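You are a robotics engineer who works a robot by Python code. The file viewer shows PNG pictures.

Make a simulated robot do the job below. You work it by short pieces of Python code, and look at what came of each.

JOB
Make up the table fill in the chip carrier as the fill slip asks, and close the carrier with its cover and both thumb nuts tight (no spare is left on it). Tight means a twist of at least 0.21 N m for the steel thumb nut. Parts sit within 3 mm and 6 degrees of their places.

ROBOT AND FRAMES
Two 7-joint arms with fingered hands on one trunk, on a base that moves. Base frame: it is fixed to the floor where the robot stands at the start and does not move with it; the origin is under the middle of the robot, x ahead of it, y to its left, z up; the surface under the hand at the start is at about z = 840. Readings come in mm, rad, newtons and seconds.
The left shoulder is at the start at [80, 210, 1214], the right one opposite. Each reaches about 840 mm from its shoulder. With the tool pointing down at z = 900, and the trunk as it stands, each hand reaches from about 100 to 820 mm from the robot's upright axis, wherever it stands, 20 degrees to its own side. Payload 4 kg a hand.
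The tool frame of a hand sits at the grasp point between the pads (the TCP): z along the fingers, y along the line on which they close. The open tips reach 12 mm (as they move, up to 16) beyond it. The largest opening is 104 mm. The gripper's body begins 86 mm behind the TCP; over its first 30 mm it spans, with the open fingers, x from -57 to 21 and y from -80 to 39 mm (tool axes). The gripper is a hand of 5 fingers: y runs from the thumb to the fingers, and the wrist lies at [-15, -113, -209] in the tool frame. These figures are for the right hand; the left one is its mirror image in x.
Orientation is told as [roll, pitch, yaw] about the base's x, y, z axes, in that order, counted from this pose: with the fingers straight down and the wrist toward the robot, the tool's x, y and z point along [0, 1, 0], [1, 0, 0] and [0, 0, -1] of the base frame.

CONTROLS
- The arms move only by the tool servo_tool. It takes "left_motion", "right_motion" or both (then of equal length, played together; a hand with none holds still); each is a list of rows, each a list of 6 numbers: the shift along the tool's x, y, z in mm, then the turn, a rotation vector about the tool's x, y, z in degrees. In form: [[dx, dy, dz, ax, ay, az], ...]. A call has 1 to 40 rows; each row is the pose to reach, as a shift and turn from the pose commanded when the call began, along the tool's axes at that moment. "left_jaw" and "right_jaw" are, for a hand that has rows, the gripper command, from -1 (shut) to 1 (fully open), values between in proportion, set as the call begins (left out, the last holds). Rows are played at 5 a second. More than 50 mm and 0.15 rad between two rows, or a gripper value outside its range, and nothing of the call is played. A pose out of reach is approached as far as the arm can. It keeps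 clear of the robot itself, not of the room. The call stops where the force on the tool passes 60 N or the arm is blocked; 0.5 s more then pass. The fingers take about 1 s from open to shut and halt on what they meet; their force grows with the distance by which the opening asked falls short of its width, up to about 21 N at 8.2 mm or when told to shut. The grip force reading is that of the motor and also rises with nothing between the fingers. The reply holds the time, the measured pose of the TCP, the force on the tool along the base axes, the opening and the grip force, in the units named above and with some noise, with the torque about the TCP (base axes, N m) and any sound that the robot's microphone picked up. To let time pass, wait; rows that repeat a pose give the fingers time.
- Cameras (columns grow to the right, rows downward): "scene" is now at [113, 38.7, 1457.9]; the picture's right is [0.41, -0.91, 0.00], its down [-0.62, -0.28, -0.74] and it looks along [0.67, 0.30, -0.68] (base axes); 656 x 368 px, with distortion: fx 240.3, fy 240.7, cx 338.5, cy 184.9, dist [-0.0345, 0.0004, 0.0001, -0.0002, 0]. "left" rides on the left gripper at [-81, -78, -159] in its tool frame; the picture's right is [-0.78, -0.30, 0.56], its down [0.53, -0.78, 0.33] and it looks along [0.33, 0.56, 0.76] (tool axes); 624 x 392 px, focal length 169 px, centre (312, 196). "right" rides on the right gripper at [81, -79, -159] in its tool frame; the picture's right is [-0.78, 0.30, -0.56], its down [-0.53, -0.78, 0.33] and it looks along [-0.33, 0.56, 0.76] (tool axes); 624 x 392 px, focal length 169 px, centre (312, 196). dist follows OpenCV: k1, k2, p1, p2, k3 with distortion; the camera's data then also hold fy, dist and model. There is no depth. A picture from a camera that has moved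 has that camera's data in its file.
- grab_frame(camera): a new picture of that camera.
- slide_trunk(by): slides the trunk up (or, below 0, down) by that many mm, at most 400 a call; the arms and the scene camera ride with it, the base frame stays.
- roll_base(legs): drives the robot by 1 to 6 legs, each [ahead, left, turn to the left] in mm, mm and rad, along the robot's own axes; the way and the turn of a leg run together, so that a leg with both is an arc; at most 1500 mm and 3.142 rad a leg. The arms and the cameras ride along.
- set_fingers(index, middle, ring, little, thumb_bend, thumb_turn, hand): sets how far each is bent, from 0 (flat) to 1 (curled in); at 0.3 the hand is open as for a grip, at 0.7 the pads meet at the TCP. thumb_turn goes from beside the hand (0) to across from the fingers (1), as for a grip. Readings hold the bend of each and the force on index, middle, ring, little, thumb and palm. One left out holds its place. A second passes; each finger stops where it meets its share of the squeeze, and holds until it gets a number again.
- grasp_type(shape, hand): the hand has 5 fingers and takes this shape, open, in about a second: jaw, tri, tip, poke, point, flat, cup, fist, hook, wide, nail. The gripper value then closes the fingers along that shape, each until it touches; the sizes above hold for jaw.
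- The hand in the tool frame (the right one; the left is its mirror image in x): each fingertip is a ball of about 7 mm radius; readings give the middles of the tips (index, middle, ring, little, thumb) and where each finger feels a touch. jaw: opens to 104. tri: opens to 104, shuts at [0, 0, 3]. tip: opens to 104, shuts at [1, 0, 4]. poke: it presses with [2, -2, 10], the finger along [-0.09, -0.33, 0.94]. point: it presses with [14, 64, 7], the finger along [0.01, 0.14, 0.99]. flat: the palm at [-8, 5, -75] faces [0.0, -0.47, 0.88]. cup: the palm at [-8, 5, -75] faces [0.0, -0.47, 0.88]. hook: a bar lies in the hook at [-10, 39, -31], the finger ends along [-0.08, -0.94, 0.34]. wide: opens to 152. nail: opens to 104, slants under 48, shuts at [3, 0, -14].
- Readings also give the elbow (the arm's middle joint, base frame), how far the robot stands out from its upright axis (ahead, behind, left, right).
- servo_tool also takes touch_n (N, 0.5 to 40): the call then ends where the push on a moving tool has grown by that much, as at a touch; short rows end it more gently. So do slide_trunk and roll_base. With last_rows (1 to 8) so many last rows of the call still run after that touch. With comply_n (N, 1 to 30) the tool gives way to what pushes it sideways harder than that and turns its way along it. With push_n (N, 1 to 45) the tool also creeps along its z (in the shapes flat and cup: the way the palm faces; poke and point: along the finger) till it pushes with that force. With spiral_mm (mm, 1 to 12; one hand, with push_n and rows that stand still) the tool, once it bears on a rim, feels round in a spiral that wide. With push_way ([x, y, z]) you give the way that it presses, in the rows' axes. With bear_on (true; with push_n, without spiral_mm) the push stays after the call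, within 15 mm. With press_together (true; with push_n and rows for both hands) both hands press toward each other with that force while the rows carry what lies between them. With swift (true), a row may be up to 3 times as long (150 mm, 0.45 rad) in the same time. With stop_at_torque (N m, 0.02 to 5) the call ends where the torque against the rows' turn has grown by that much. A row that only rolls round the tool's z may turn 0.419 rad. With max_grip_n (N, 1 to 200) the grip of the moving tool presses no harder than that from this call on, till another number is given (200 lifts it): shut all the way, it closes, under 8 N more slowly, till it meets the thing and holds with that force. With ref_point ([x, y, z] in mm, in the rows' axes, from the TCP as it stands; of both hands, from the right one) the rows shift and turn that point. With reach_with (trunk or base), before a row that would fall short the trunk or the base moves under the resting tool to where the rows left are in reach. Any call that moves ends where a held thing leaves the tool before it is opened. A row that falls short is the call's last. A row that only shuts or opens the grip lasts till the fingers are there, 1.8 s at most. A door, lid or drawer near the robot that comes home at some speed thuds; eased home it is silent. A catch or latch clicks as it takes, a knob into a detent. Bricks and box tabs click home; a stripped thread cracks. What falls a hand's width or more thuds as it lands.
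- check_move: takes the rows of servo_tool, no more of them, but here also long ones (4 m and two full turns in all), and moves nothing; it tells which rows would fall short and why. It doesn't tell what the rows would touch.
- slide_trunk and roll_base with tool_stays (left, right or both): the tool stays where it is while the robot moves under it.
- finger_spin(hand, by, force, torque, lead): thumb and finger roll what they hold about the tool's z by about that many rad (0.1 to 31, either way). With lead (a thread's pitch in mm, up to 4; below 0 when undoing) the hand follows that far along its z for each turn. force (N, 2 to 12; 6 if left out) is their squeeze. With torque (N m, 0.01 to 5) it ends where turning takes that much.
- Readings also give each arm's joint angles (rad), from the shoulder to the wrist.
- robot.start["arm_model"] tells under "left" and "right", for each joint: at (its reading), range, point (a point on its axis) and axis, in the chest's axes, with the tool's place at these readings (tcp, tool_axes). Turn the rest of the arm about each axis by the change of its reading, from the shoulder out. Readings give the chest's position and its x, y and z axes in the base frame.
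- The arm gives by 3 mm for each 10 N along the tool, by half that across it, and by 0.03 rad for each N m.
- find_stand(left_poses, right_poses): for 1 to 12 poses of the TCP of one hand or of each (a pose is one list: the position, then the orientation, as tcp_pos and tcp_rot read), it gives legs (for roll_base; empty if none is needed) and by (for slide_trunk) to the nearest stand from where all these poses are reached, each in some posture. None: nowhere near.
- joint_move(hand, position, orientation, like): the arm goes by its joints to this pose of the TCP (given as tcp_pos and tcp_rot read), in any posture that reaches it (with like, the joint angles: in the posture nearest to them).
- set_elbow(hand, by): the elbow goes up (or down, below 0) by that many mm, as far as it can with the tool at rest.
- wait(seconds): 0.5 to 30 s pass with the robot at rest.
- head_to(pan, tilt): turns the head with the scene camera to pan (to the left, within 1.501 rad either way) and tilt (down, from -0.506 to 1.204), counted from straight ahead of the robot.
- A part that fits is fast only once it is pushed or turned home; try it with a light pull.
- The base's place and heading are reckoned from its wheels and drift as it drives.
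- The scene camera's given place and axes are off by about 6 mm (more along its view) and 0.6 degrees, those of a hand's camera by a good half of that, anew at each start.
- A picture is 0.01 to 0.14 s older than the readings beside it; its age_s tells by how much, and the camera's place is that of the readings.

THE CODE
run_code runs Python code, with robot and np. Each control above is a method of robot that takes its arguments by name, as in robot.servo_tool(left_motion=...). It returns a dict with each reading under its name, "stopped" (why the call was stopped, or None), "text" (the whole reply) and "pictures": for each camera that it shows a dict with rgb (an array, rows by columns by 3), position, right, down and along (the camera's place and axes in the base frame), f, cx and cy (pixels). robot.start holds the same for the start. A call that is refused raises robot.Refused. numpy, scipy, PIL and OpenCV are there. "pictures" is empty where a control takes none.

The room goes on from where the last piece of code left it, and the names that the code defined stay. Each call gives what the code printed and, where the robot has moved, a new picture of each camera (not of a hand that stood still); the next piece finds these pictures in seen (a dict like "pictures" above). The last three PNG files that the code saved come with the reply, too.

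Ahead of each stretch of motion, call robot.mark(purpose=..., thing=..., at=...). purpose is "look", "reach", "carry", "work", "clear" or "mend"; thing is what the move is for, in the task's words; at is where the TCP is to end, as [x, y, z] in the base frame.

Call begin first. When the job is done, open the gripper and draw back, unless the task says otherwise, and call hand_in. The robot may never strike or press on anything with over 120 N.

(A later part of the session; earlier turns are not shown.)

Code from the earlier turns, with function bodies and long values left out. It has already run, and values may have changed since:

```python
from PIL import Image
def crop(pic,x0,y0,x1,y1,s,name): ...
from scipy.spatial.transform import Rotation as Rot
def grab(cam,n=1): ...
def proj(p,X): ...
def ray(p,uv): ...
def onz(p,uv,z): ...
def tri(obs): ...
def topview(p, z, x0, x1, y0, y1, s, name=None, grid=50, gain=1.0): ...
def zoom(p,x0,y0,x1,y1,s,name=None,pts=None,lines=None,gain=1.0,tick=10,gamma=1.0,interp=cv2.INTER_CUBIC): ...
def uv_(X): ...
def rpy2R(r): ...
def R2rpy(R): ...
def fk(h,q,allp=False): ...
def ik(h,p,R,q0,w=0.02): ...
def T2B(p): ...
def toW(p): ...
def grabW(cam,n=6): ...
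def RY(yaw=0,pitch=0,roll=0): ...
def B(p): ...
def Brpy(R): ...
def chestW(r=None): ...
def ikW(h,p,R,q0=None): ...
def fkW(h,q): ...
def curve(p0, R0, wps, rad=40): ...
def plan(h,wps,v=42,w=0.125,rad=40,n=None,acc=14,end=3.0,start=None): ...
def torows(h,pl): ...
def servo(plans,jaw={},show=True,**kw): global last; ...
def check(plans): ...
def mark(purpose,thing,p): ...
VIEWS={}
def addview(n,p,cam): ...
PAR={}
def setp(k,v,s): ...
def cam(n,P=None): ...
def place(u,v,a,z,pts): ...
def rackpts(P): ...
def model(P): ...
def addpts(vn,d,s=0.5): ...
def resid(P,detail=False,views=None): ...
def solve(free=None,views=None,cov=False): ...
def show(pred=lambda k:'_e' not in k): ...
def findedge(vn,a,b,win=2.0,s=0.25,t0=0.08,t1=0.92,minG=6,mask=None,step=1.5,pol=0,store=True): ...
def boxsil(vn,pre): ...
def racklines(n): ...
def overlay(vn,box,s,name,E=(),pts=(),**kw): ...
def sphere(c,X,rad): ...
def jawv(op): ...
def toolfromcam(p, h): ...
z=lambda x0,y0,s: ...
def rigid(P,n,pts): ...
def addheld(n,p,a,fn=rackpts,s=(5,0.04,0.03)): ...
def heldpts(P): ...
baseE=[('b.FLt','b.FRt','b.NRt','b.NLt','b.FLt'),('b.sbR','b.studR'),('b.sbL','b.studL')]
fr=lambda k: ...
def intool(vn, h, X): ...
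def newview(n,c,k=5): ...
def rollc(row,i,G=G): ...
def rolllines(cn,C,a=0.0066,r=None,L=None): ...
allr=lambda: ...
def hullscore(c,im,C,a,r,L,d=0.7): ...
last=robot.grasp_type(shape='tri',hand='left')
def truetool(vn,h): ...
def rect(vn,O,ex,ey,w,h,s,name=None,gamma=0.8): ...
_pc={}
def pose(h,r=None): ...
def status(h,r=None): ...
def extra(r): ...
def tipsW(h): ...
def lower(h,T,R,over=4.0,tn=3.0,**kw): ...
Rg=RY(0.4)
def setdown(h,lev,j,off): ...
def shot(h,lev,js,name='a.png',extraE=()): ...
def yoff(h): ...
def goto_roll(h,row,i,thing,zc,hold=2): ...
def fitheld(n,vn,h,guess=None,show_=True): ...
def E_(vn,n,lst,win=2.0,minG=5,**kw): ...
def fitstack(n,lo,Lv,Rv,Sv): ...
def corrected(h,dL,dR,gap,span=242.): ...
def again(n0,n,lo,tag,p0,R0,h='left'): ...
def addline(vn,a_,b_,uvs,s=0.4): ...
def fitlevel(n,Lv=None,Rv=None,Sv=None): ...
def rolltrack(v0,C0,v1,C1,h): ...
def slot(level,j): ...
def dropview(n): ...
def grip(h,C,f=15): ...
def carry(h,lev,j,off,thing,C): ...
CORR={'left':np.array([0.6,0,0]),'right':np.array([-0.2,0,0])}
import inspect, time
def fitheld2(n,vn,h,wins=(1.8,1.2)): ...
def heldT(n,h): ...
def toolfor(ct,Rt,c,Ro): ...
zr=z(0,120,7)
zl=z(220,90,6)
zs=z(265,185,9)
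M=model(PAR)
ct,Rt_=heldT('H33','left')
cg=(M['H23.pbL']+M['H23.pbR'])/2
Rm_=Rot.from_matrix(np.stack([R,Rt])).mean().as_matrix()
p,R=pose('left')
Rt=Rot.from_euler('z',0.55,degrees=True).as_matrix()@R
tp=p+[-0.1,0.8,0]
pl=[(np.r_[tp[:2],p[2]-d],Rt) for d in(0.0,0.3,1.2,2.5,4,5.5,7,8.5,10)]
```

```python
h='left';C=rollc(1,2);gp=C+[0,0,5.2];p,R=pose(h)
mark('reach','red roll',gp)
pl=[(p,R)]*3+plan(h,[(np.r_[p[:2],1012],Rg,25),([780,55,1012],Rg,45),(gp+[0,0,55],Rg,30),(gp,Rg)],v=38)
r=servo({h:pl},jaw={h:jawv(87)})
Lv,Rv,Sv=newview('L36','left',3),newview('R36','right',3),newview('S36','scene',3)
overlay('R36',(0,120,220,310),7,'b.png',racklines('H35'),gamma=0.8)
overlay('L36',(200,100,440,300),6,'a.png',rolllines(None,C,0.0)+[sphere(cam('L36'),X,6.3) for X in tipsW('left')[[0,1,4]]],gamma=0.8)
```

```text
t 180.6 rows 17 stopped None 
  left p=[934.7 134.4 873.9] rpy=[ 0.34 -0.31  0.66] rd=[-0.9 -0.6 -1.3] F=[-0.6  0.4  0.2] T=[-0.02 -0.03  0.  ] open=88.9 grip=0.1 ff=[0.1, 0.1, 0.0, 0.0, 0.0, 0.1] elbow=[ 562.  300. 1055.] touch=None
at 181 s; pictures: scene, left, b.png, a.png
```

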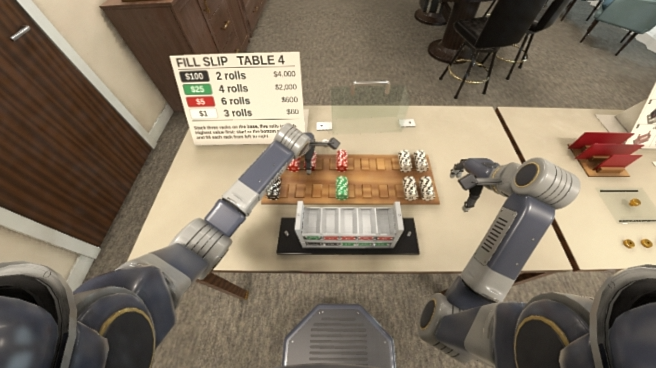

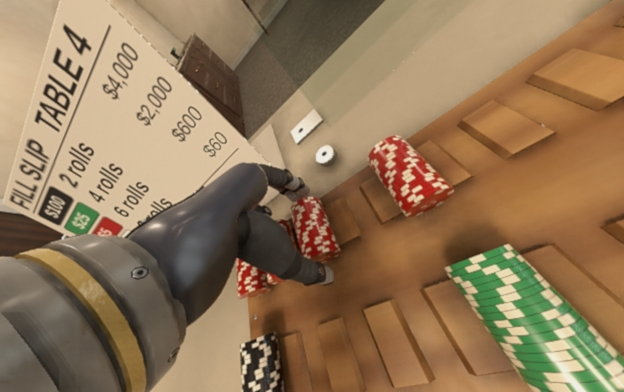

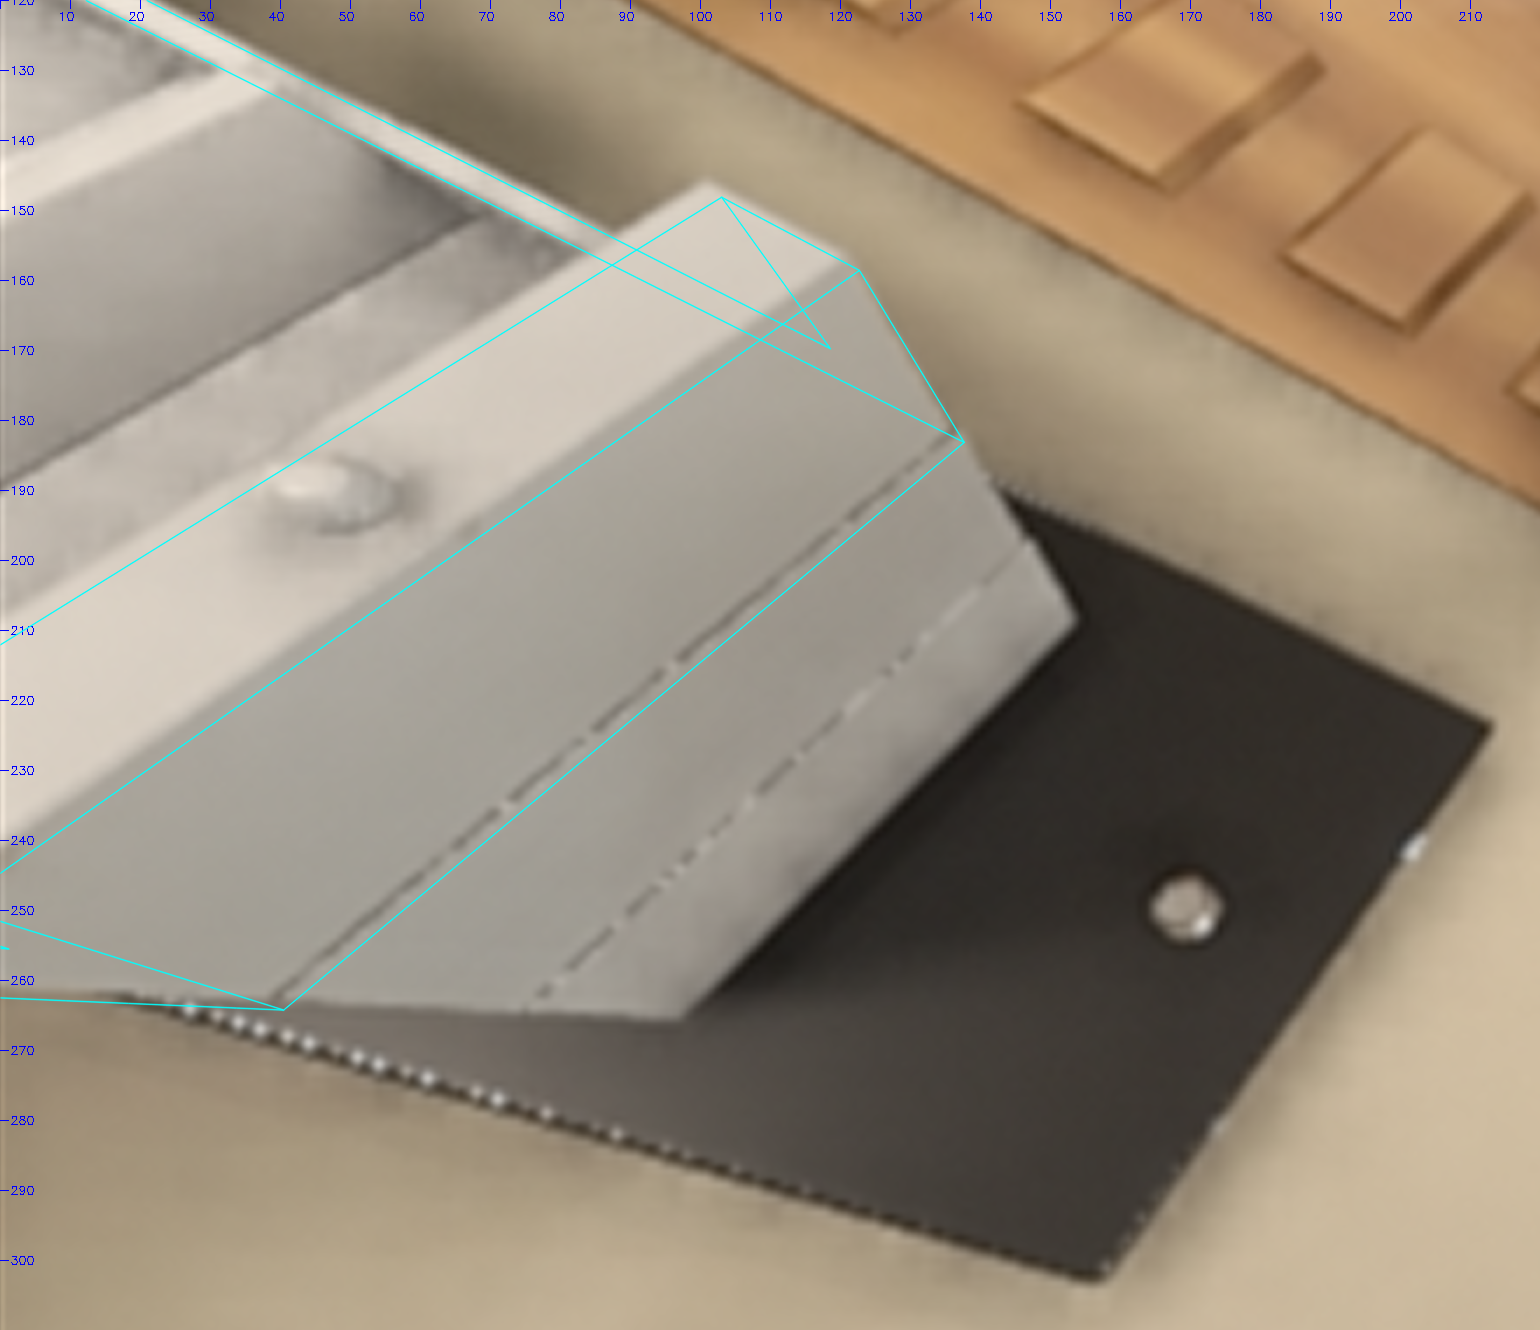

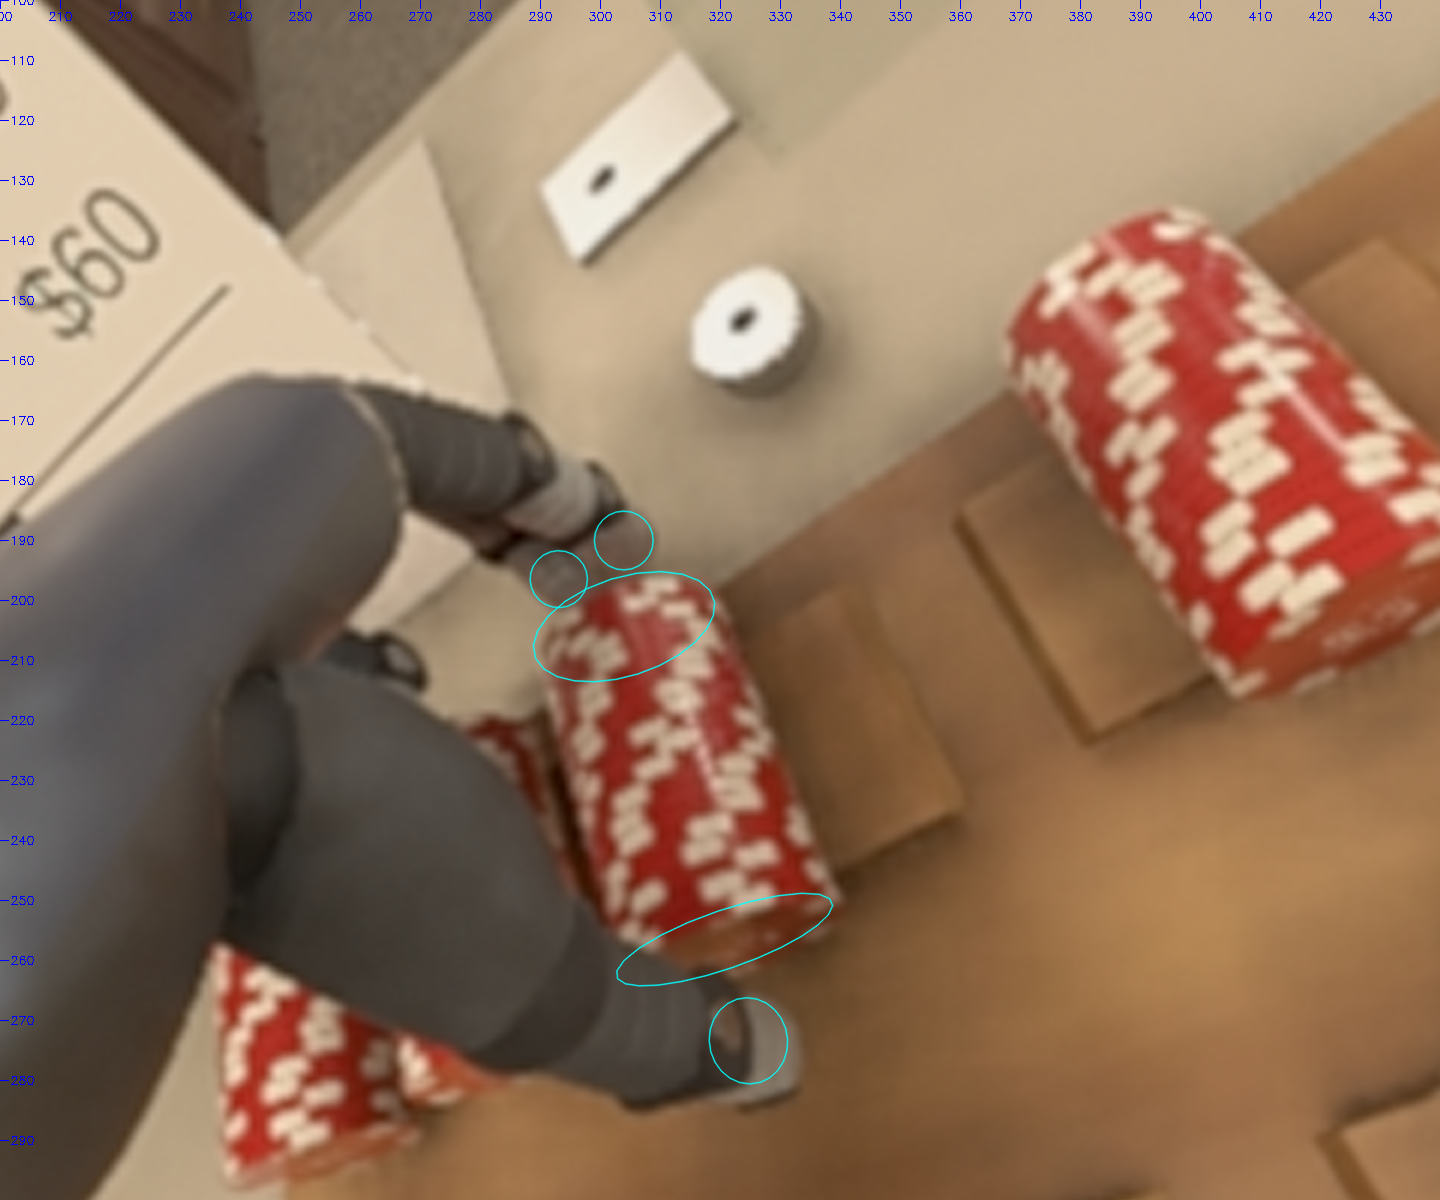

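```python
off=grip(h,C,f=15)
off=carry(h,2,0,off,'red roll',C)
Lv,Rv=newview('L37','left',3),newview('R37','right',3)
addheld('H37',[673.3,7.7,943.5],0.003,s=(3,0.02,0.02));fitlevel('H37','L37','R37')
M=model(PAR);print((M['H37.holeL']-M['H23.pbL']).round(1),(M['H37.holeR']-M['H23.pbR']).round(1))
tt,RR=truetool('L37','left');print(tt-pose('left')[0],off)
overlay('L37',(255,165,495,330),6,'a.png',racklines('H37')+rolllines(None,tt+off)+baseE,gamma=0.7)
```

```text
t 183.1 rows 1 stopped None 
  left p=[934.5 134.3 873.7] rpy=[ 0.36 -0.25  0.68] rd=[-0.9 -0.6 -1.3] F=[-0.5  0.1  1.2] T=[-0.02  0.   -0.01] open=60.9 grip=14.8 ff=[6.4, 7.3, 0.1, 0.0, 13.6, 0.0] elbow=[ 560.  302. 1054.] touch=[[-8.4, 30.1, 4.0], [8.4, 30.2, 4.5], None, None, [0.1, -36.3, 3.4]]
t 186.5 rows 15 stopped None 
  left p=[674.3  98.5 990.3] rpy=[-0.13  0.2   0.61] rd=[ 0.6 -2.1 -0.5] F=[ 0.4  0.  -2.5] T=[-0.01 -0.03 -0.01] open=60.4 grip=14.8 ff=[6.5, 7.8, 0.0, 0.0, 14.3, 0.1] elbow=[ 415.  281. 1000.] touch=[[-8.9, 30.2, 4.5], [9.4, 30.0, 4.2], None, None, [0.3, -35.6, 2.8]]
  track [ 0.7  0.2 -3.9  1.7  0.7  0. ] cost 39
  off [-3.  -0.6 -5.7] seen [-2.3 -0.4 -9.6] q [ 0.56  0.16 -1.29  2.21 -0.28 -1.76  0.64]
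H37_u=672.75(0.18)  H37_v=8.07(0.17)  H37_z=944.00(0.28)  H37_a=0.26(0.10)  H37_rx=-0.08(0.14)  H37_ry=-0.05(0.21)
('R37', 'H37.RNit', 'H37.RFit') [0.71 0.81 4.  ]
('R37', 'H37.RFot', 'H37.RFob') [ 0.53  0.08 13.  ]
[-0.5  0.4  0.9] [-0.4  0.4  0.9]
[-0.    0.38  1.13] [-2.64 -0.38 -9.6 ]
at 187 s; pictures: scene, left, a.png
```

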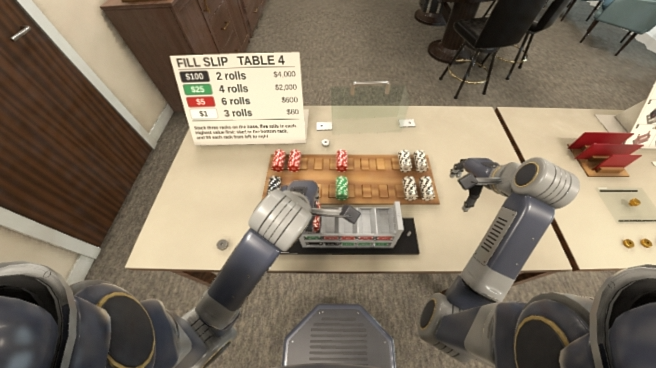

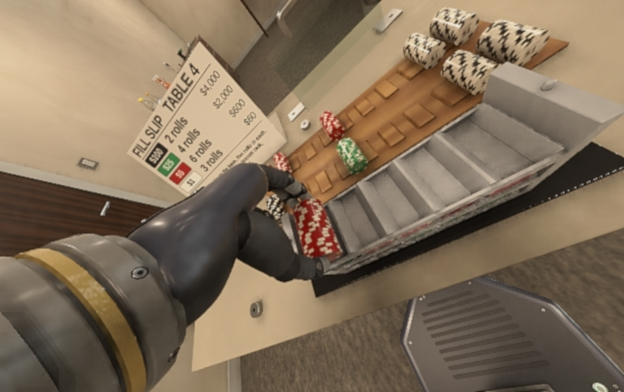

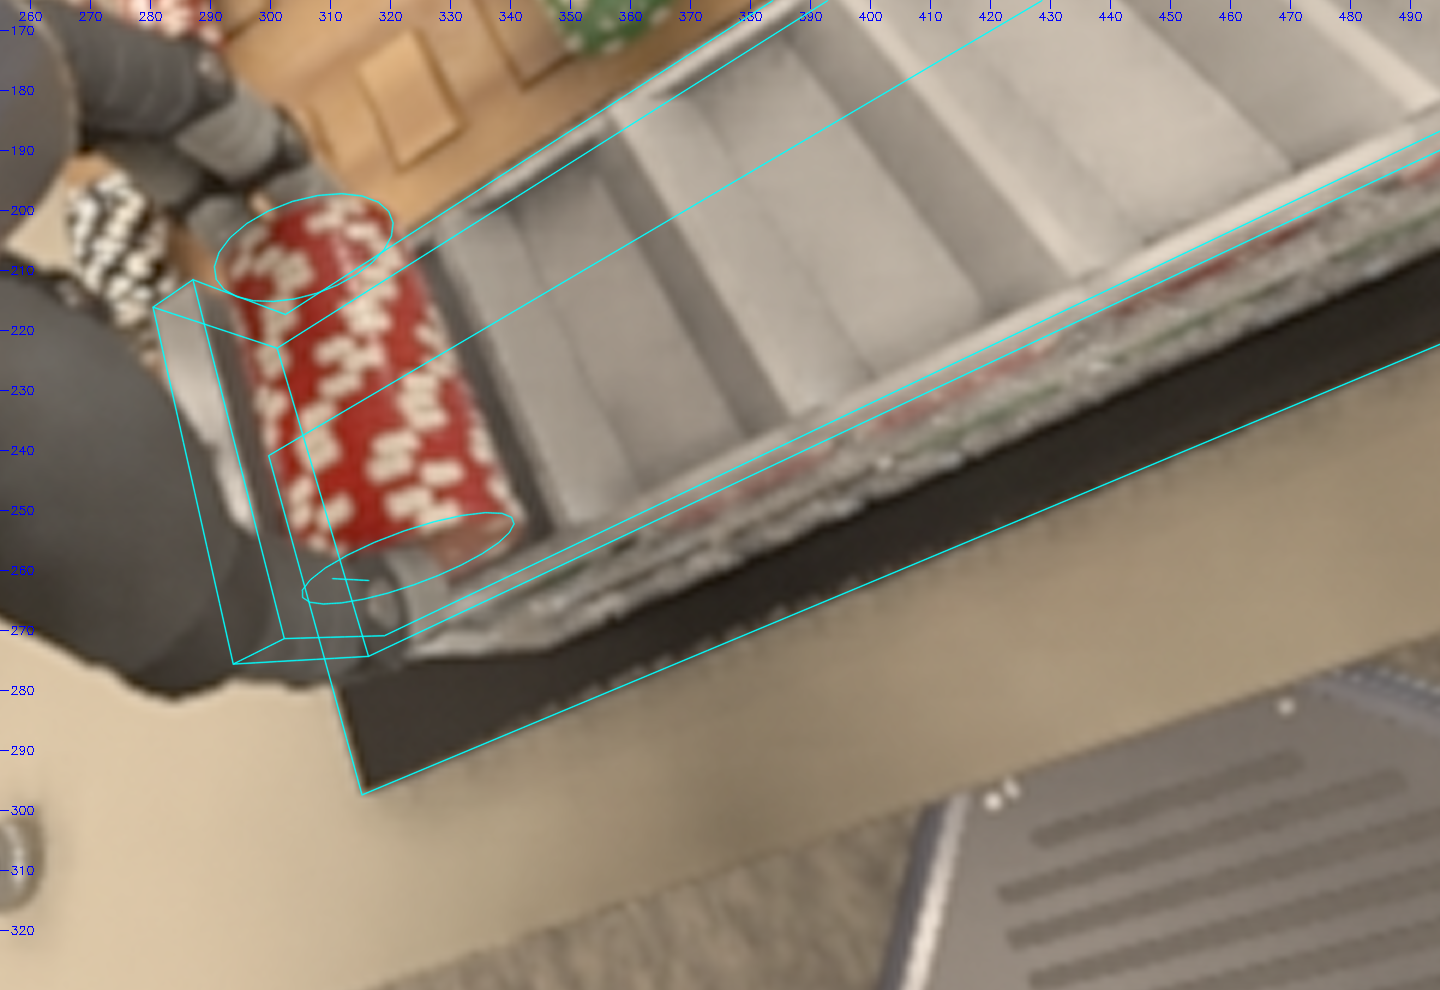

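```python
CORR['left']=np.array([0.3,0,0])
e=setdown(h,2,0,off)
assert -3<e[2]<4.5 and np.abs(e[:2]).max()<2.5
C=goto_roll(h,1,1,'red roll',1020)
off=grip(h,C,f=15)
off=carry(h,2,1,off,'red roll',C)
shot(h,2,[0,1],extraE=racklines('H37'))
```

```text
t 188.5 rows 7 stopped stopped in row 7 (left hand): the force on the tool changed by as much as was asked; the commanded pose now lies on the row's line, as far along as the tool got 
  left p=[676.7  99.8 977.7] rpy=[-0.14 -0.28  0.19] rd=[ 0.  -1.4 -2. ] F=[-0.2  1.  -0.7] T=[ 0.   -0.03  0.02] open=60.6 grip=14.8 ff=[6.6, 8.0, 0.0, 0.0, 14.2, 0.1] elbow=[376. 258. 996.] touch=[[-9.1, 29.7, 3.7], [8.7, 31.0, 4.1], None, None, [1.1, -35.4, 3.0]]
  roll err [1.1 0.2 1.4]
t 192.7 rows 15 stopped None 
  left p=[934.6 188.6 871. ] rpy=[-0.07  0.25  0.7 ] rd=[-2.1 -0.9 -1.5] F=[ 0.  -0.7  0.4] T=[ 0.02 -0.01  0.04] open=84.3 grip=0.0 ff=[0.1, 0.1, 0.0, 0.0, 0.0, 0.1] elbow=[ 546.  326. 1050.] touch=None
t 194.4 rows 1 stopped None 
  left p=[934.4 188.7 870.9] rpy=[-0.07  0.29  0.74] rd=[-2.2 -0.8 -1.4] F=[-0.5 -0.2  0.4] T=[-0.03  0.02 -0.04] open=61.0 grip=15.1 ff=[6.7, 7.0, 0.1, 0.1, 13.8, 0.0] elbow=[ 546.  326. 1050.] touch=[[-9.3, 32.8, 3.3], [9.3, 32.2, 4.7], None, None, [0.2, -34.3, 3.0]]
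t 198.0 rows 16 stopped None 
  left p=[672.6  55.  985.6] rpy=[ 0.   -0.16  0.26] rd=[-0.7 -1.6 -0.9] F=[ 0.3  0.4 -1.9] T=[0.01 0.01 0.01] open=59.6 grip=15.4 ff=[7.2, 7.1, 0.0, 0.1, 14.2, 0.0] elbow=[ 474.  290. 1010.] touch=[[-8.7, 32.4, 3.8], [9.2, 32.0, 3.9], None, None, [-0.1, -33.6, 3.1]]
  track [-0.5  0.2 -0.8  0.2 -1.1 -0.4] cost 34
  off [-1.  -1.  -2.9] seen [-1.5 -0.8 -3.8] q [ 0.32  0.34 -1.29  2.11 -0.22 -1.83  0.92]
at 198 s; pictures: scene, left, a.png
```

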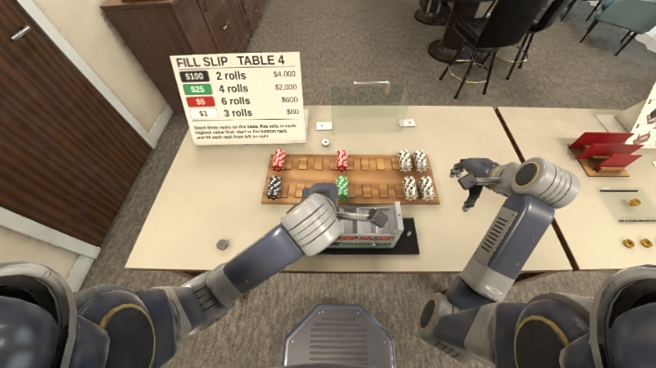

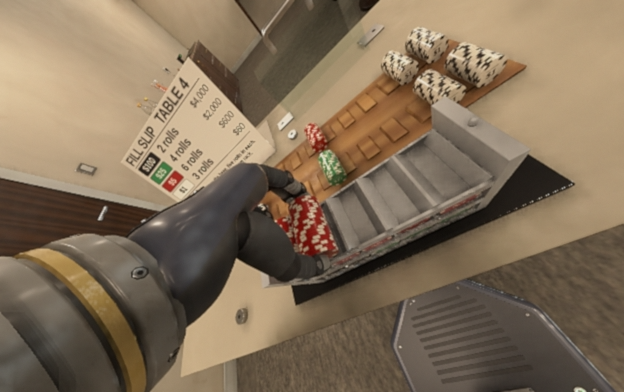

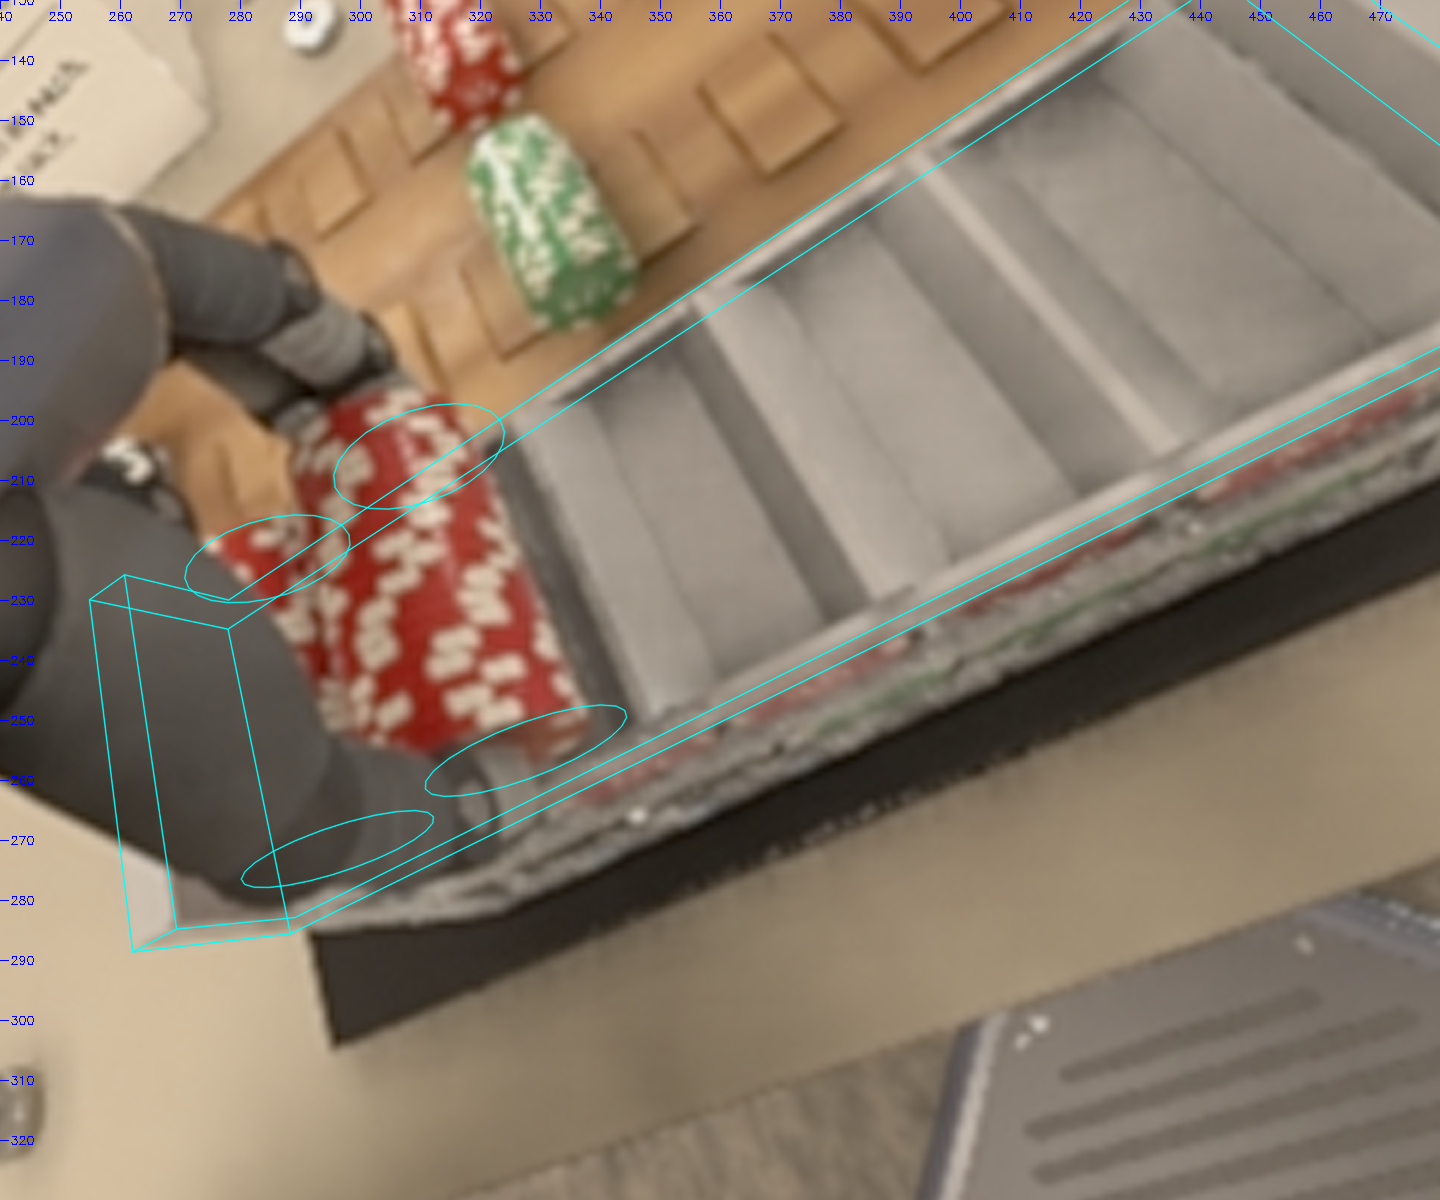

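```python
def mosaic(items,name,cols=2):
    ims=[zoom(cam(v),*b,s,gamma=0.9,**(k or {})) for v,b,s,k in items]
    H=max(i.shape[0] for i in ims);W=max(i.shape[1] for i in ims);rows=(len(ims)+cols-1)//cols
    o=np.zeros((H*rows,W*cols,3),np.uint8)
    for i,im in enumerate(ims): o[H*(i//cols):H*(i//cols)+im.shape[0],W*(i%cols):W*(i%cols)+im.shape[1]]=im
    Image.fromarray(o).save(name)
zoom(cam('R26'),230,10,510,200,5.5,'a.png',gamma=1.0)
zoom(cam('R28'),180,0,500,200,5,'b.png',gamma=1.0)
zoom(cam('S27'),305,65,430,150,12,'c.png',gamma=1.2)
```

```text
at 198 s; pictures: a.png, b.png, c.png
```

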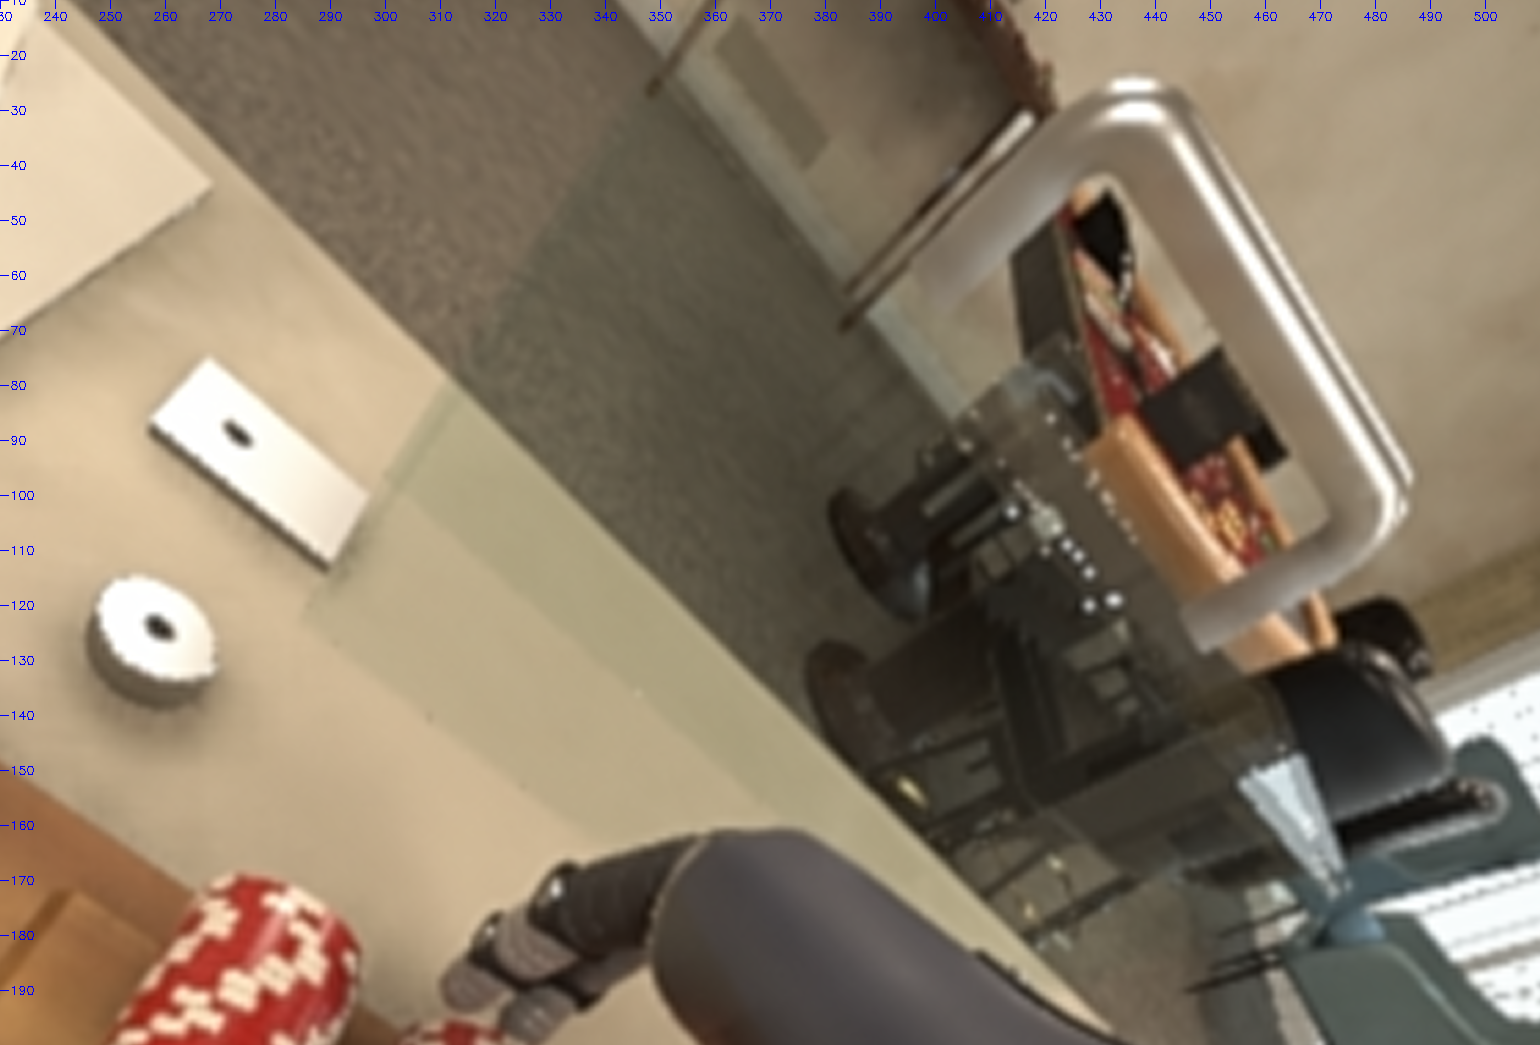

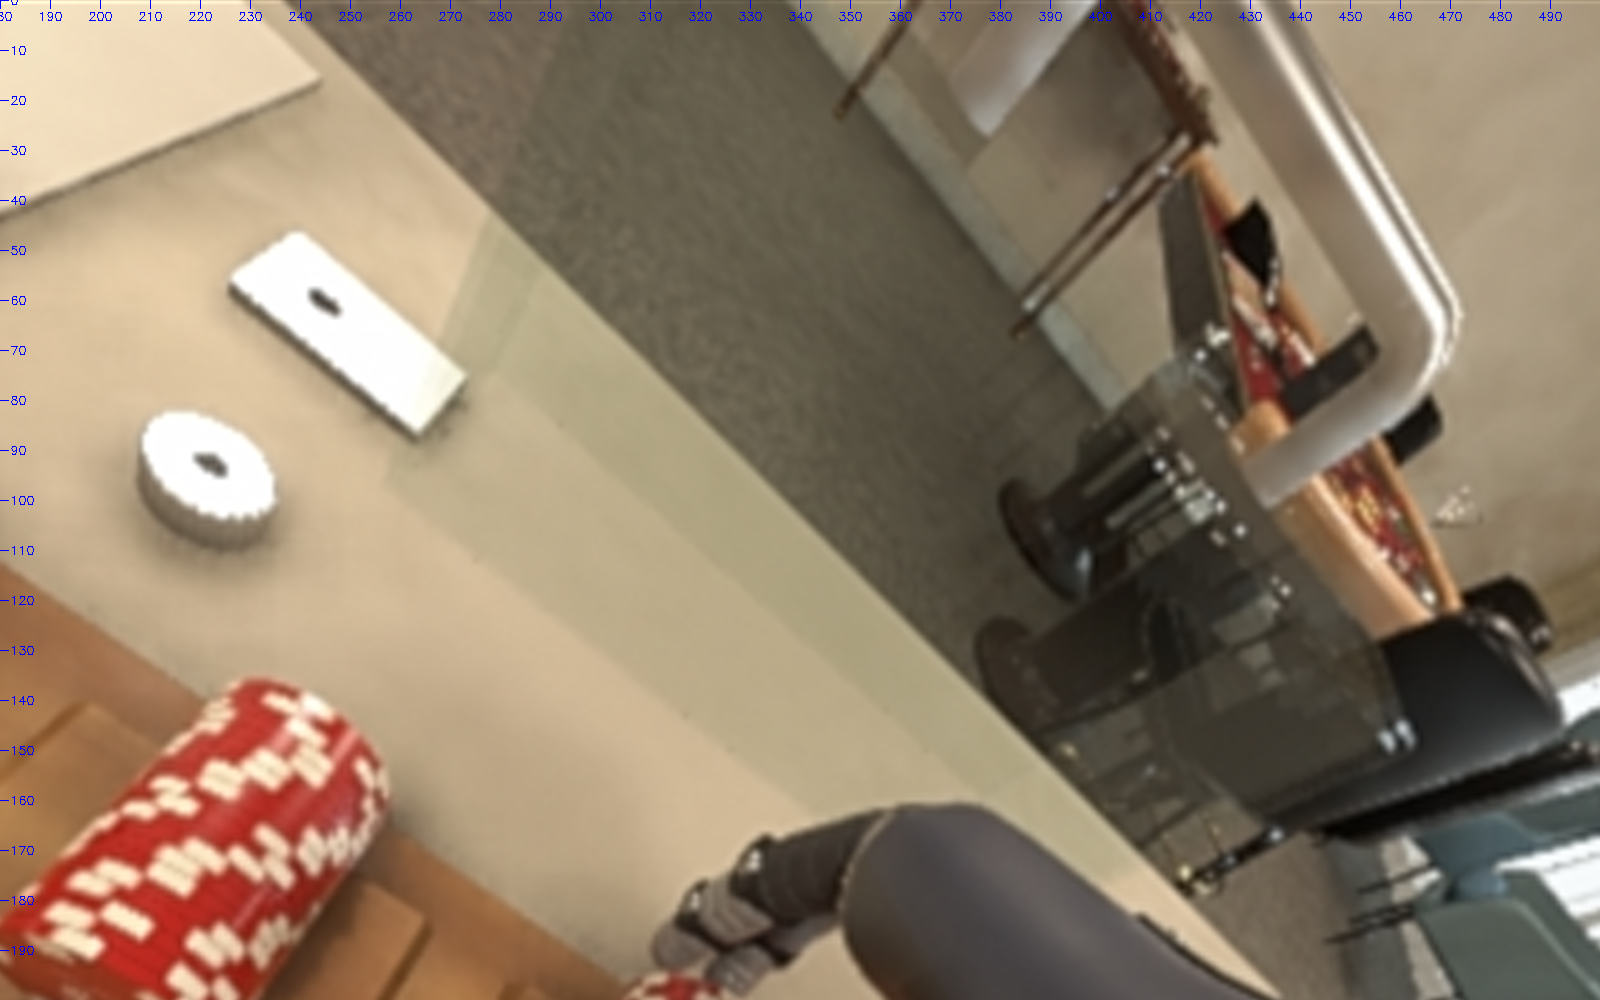

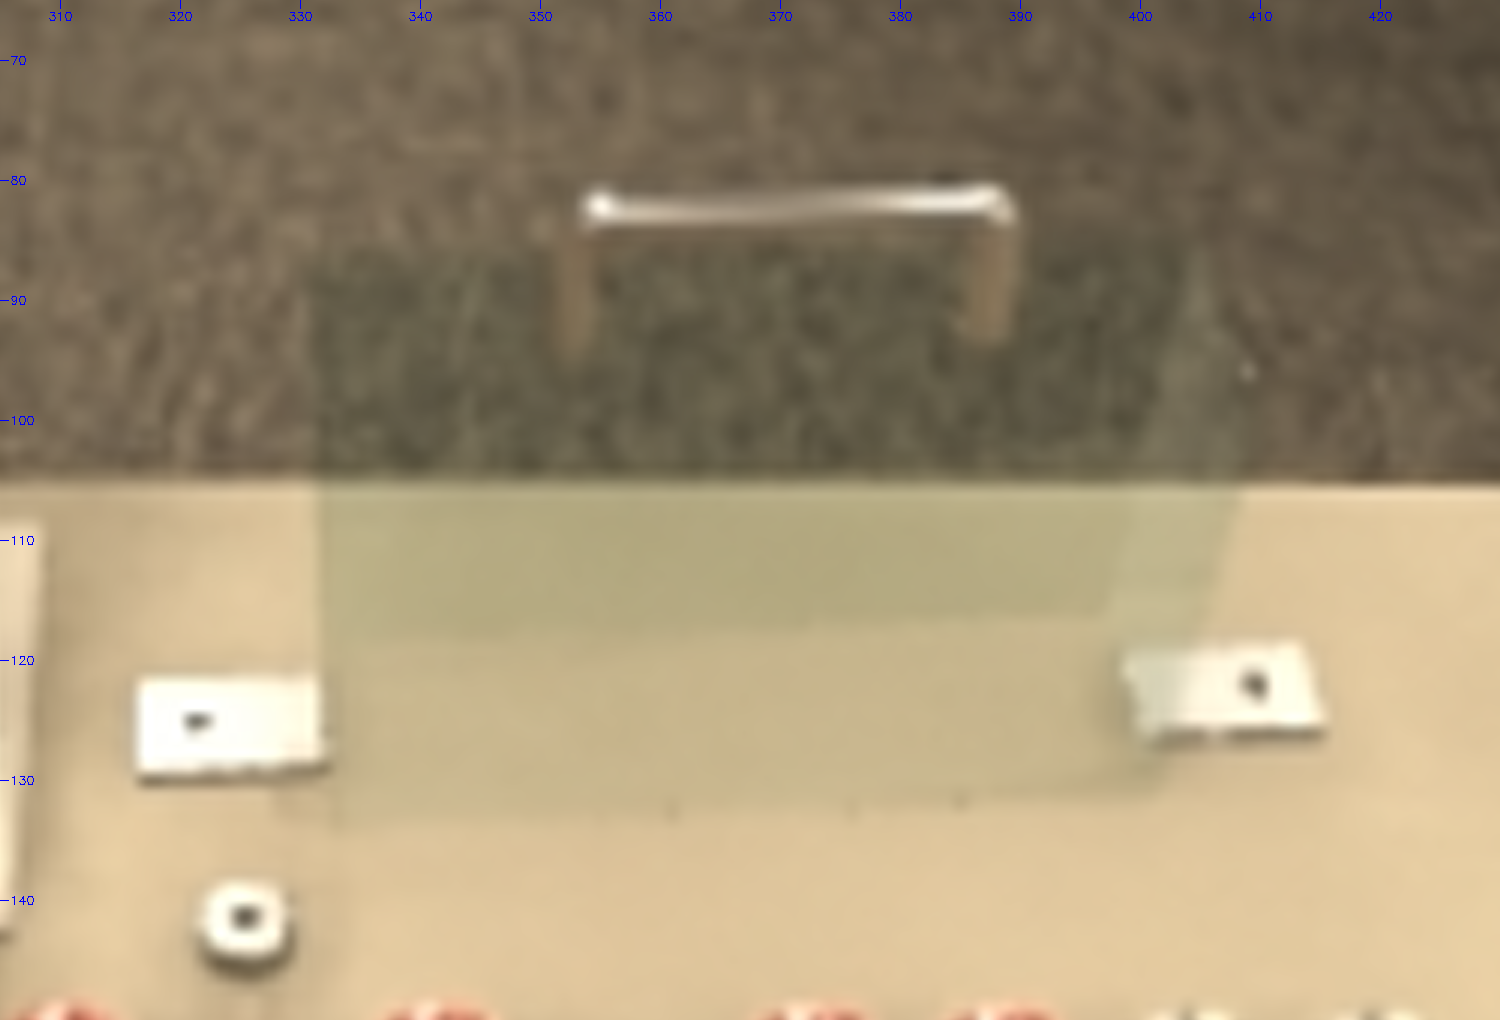

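```python
newview('L38','left',4)
zoom(cam('R30'),150,0,340,135,8,'a.png',gamma=1.0)
zoom(cam('L35'),225,0,385,160,8,'b.png',gamma=1.0)
zoom(cam('R27'),290,10,440,170,8,'c.png',gamma=1.0)
am=robot.start['arm_model']['right']
print({k:(v if not isinstance(v,list) else '...') for k,v in am.items()} if isinstance(am,dict) else am)
print(last['text'])
```

```text
{'at': '...', 'range': '...', 'point': '...', 'axis': '...', 'slides': '...', 'tcp': '...', 'tool_axes': '...'}
clock: 198.0
left_tcp_pos: [639.9, 211.6, 984.7]
left_tcp_rot: [0.003, 0.0, 0.243]
left_wrist_force: [0.2, 0.5, -1.9]
left_ft_torque: [0.01, 0.01, 0.01]
left_opening: 59.6
left_grip_force: 15.4
left_shape: tri
left_bend: [0.48, 0.48, 1.0, 1.0, 0.47, 1.0]
left_finger forces: [7.2, 7.1, 0.0, 0.1, 14.2, 0.0]
left_fingertips: [[-9.0, 36.0, 4.1], [8.7, 36.5, 3.8], [25.5, -4.9, -64.8], [36.5, -4.0, -71.5], [-0.1, -38.6, 2.7]]
left_touch: [[-8.7, 32.4, 3.8], [9.2, 32.0, 3.9], -, -, [-0.1, -33.6, 3.1]]
left_joint angles: [0.321, 0.337, -1.293, 2.112, -0.223, -1.834, 0.915]
left_elbow: [391.8, 394.5, 1010.1]
right_tcp_pos: [788.4, -97.2, 988.2]
right_tcp_rot: [0.007, -0.001, 0.247]
right_wrist_force: [-0.1, 0.2, -0.2]
right_ft_torque: [0.01, -0.03, -0.01]
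right_opening: 84.2
right_grip_force: 0.0
right_shape: tri
right_bend: [0.38, 0.38, 0.95, 0.96, 0.38, 0.98]
right_finger forces: [0.0, 0.0, 0.0, 0.0, 0.1, 0.1]
right_fingertips: [[9.0, 49.0, 4.9], [-9.0, 49.0, 4.4], [-25.4, -7.4, -54.6], [-36.1, -8.1, -62.7], [-0.2, -50.1, 2.5]]
right_joint angles: [0.166, 0.211, 0.349, 2.035, 0.244, -1.656, -0.431]
right_elbow: [467.8, -70.3, 997.6]
left joints allow a turn about the tool's z of: [4.538, -0.175]
trunk travel left (down, up): [-670.0, 170.0]
robot x, y, heading: [293.4, 101.4, 0.249]
stands out: [504.0, 270.0, 331.0, 379.0]
chest position: [296.2, 104.4, 1294.4]
chest axes: [[0.9693, 0.2457, -0.0018], [-0.2457, 0.9693, 0.0004], [0.0019, 0.0, 1.0]]
head pan, tilt: [0.0, 0.998]
at 198 s; pictures: a.png, b.png, c.png
```

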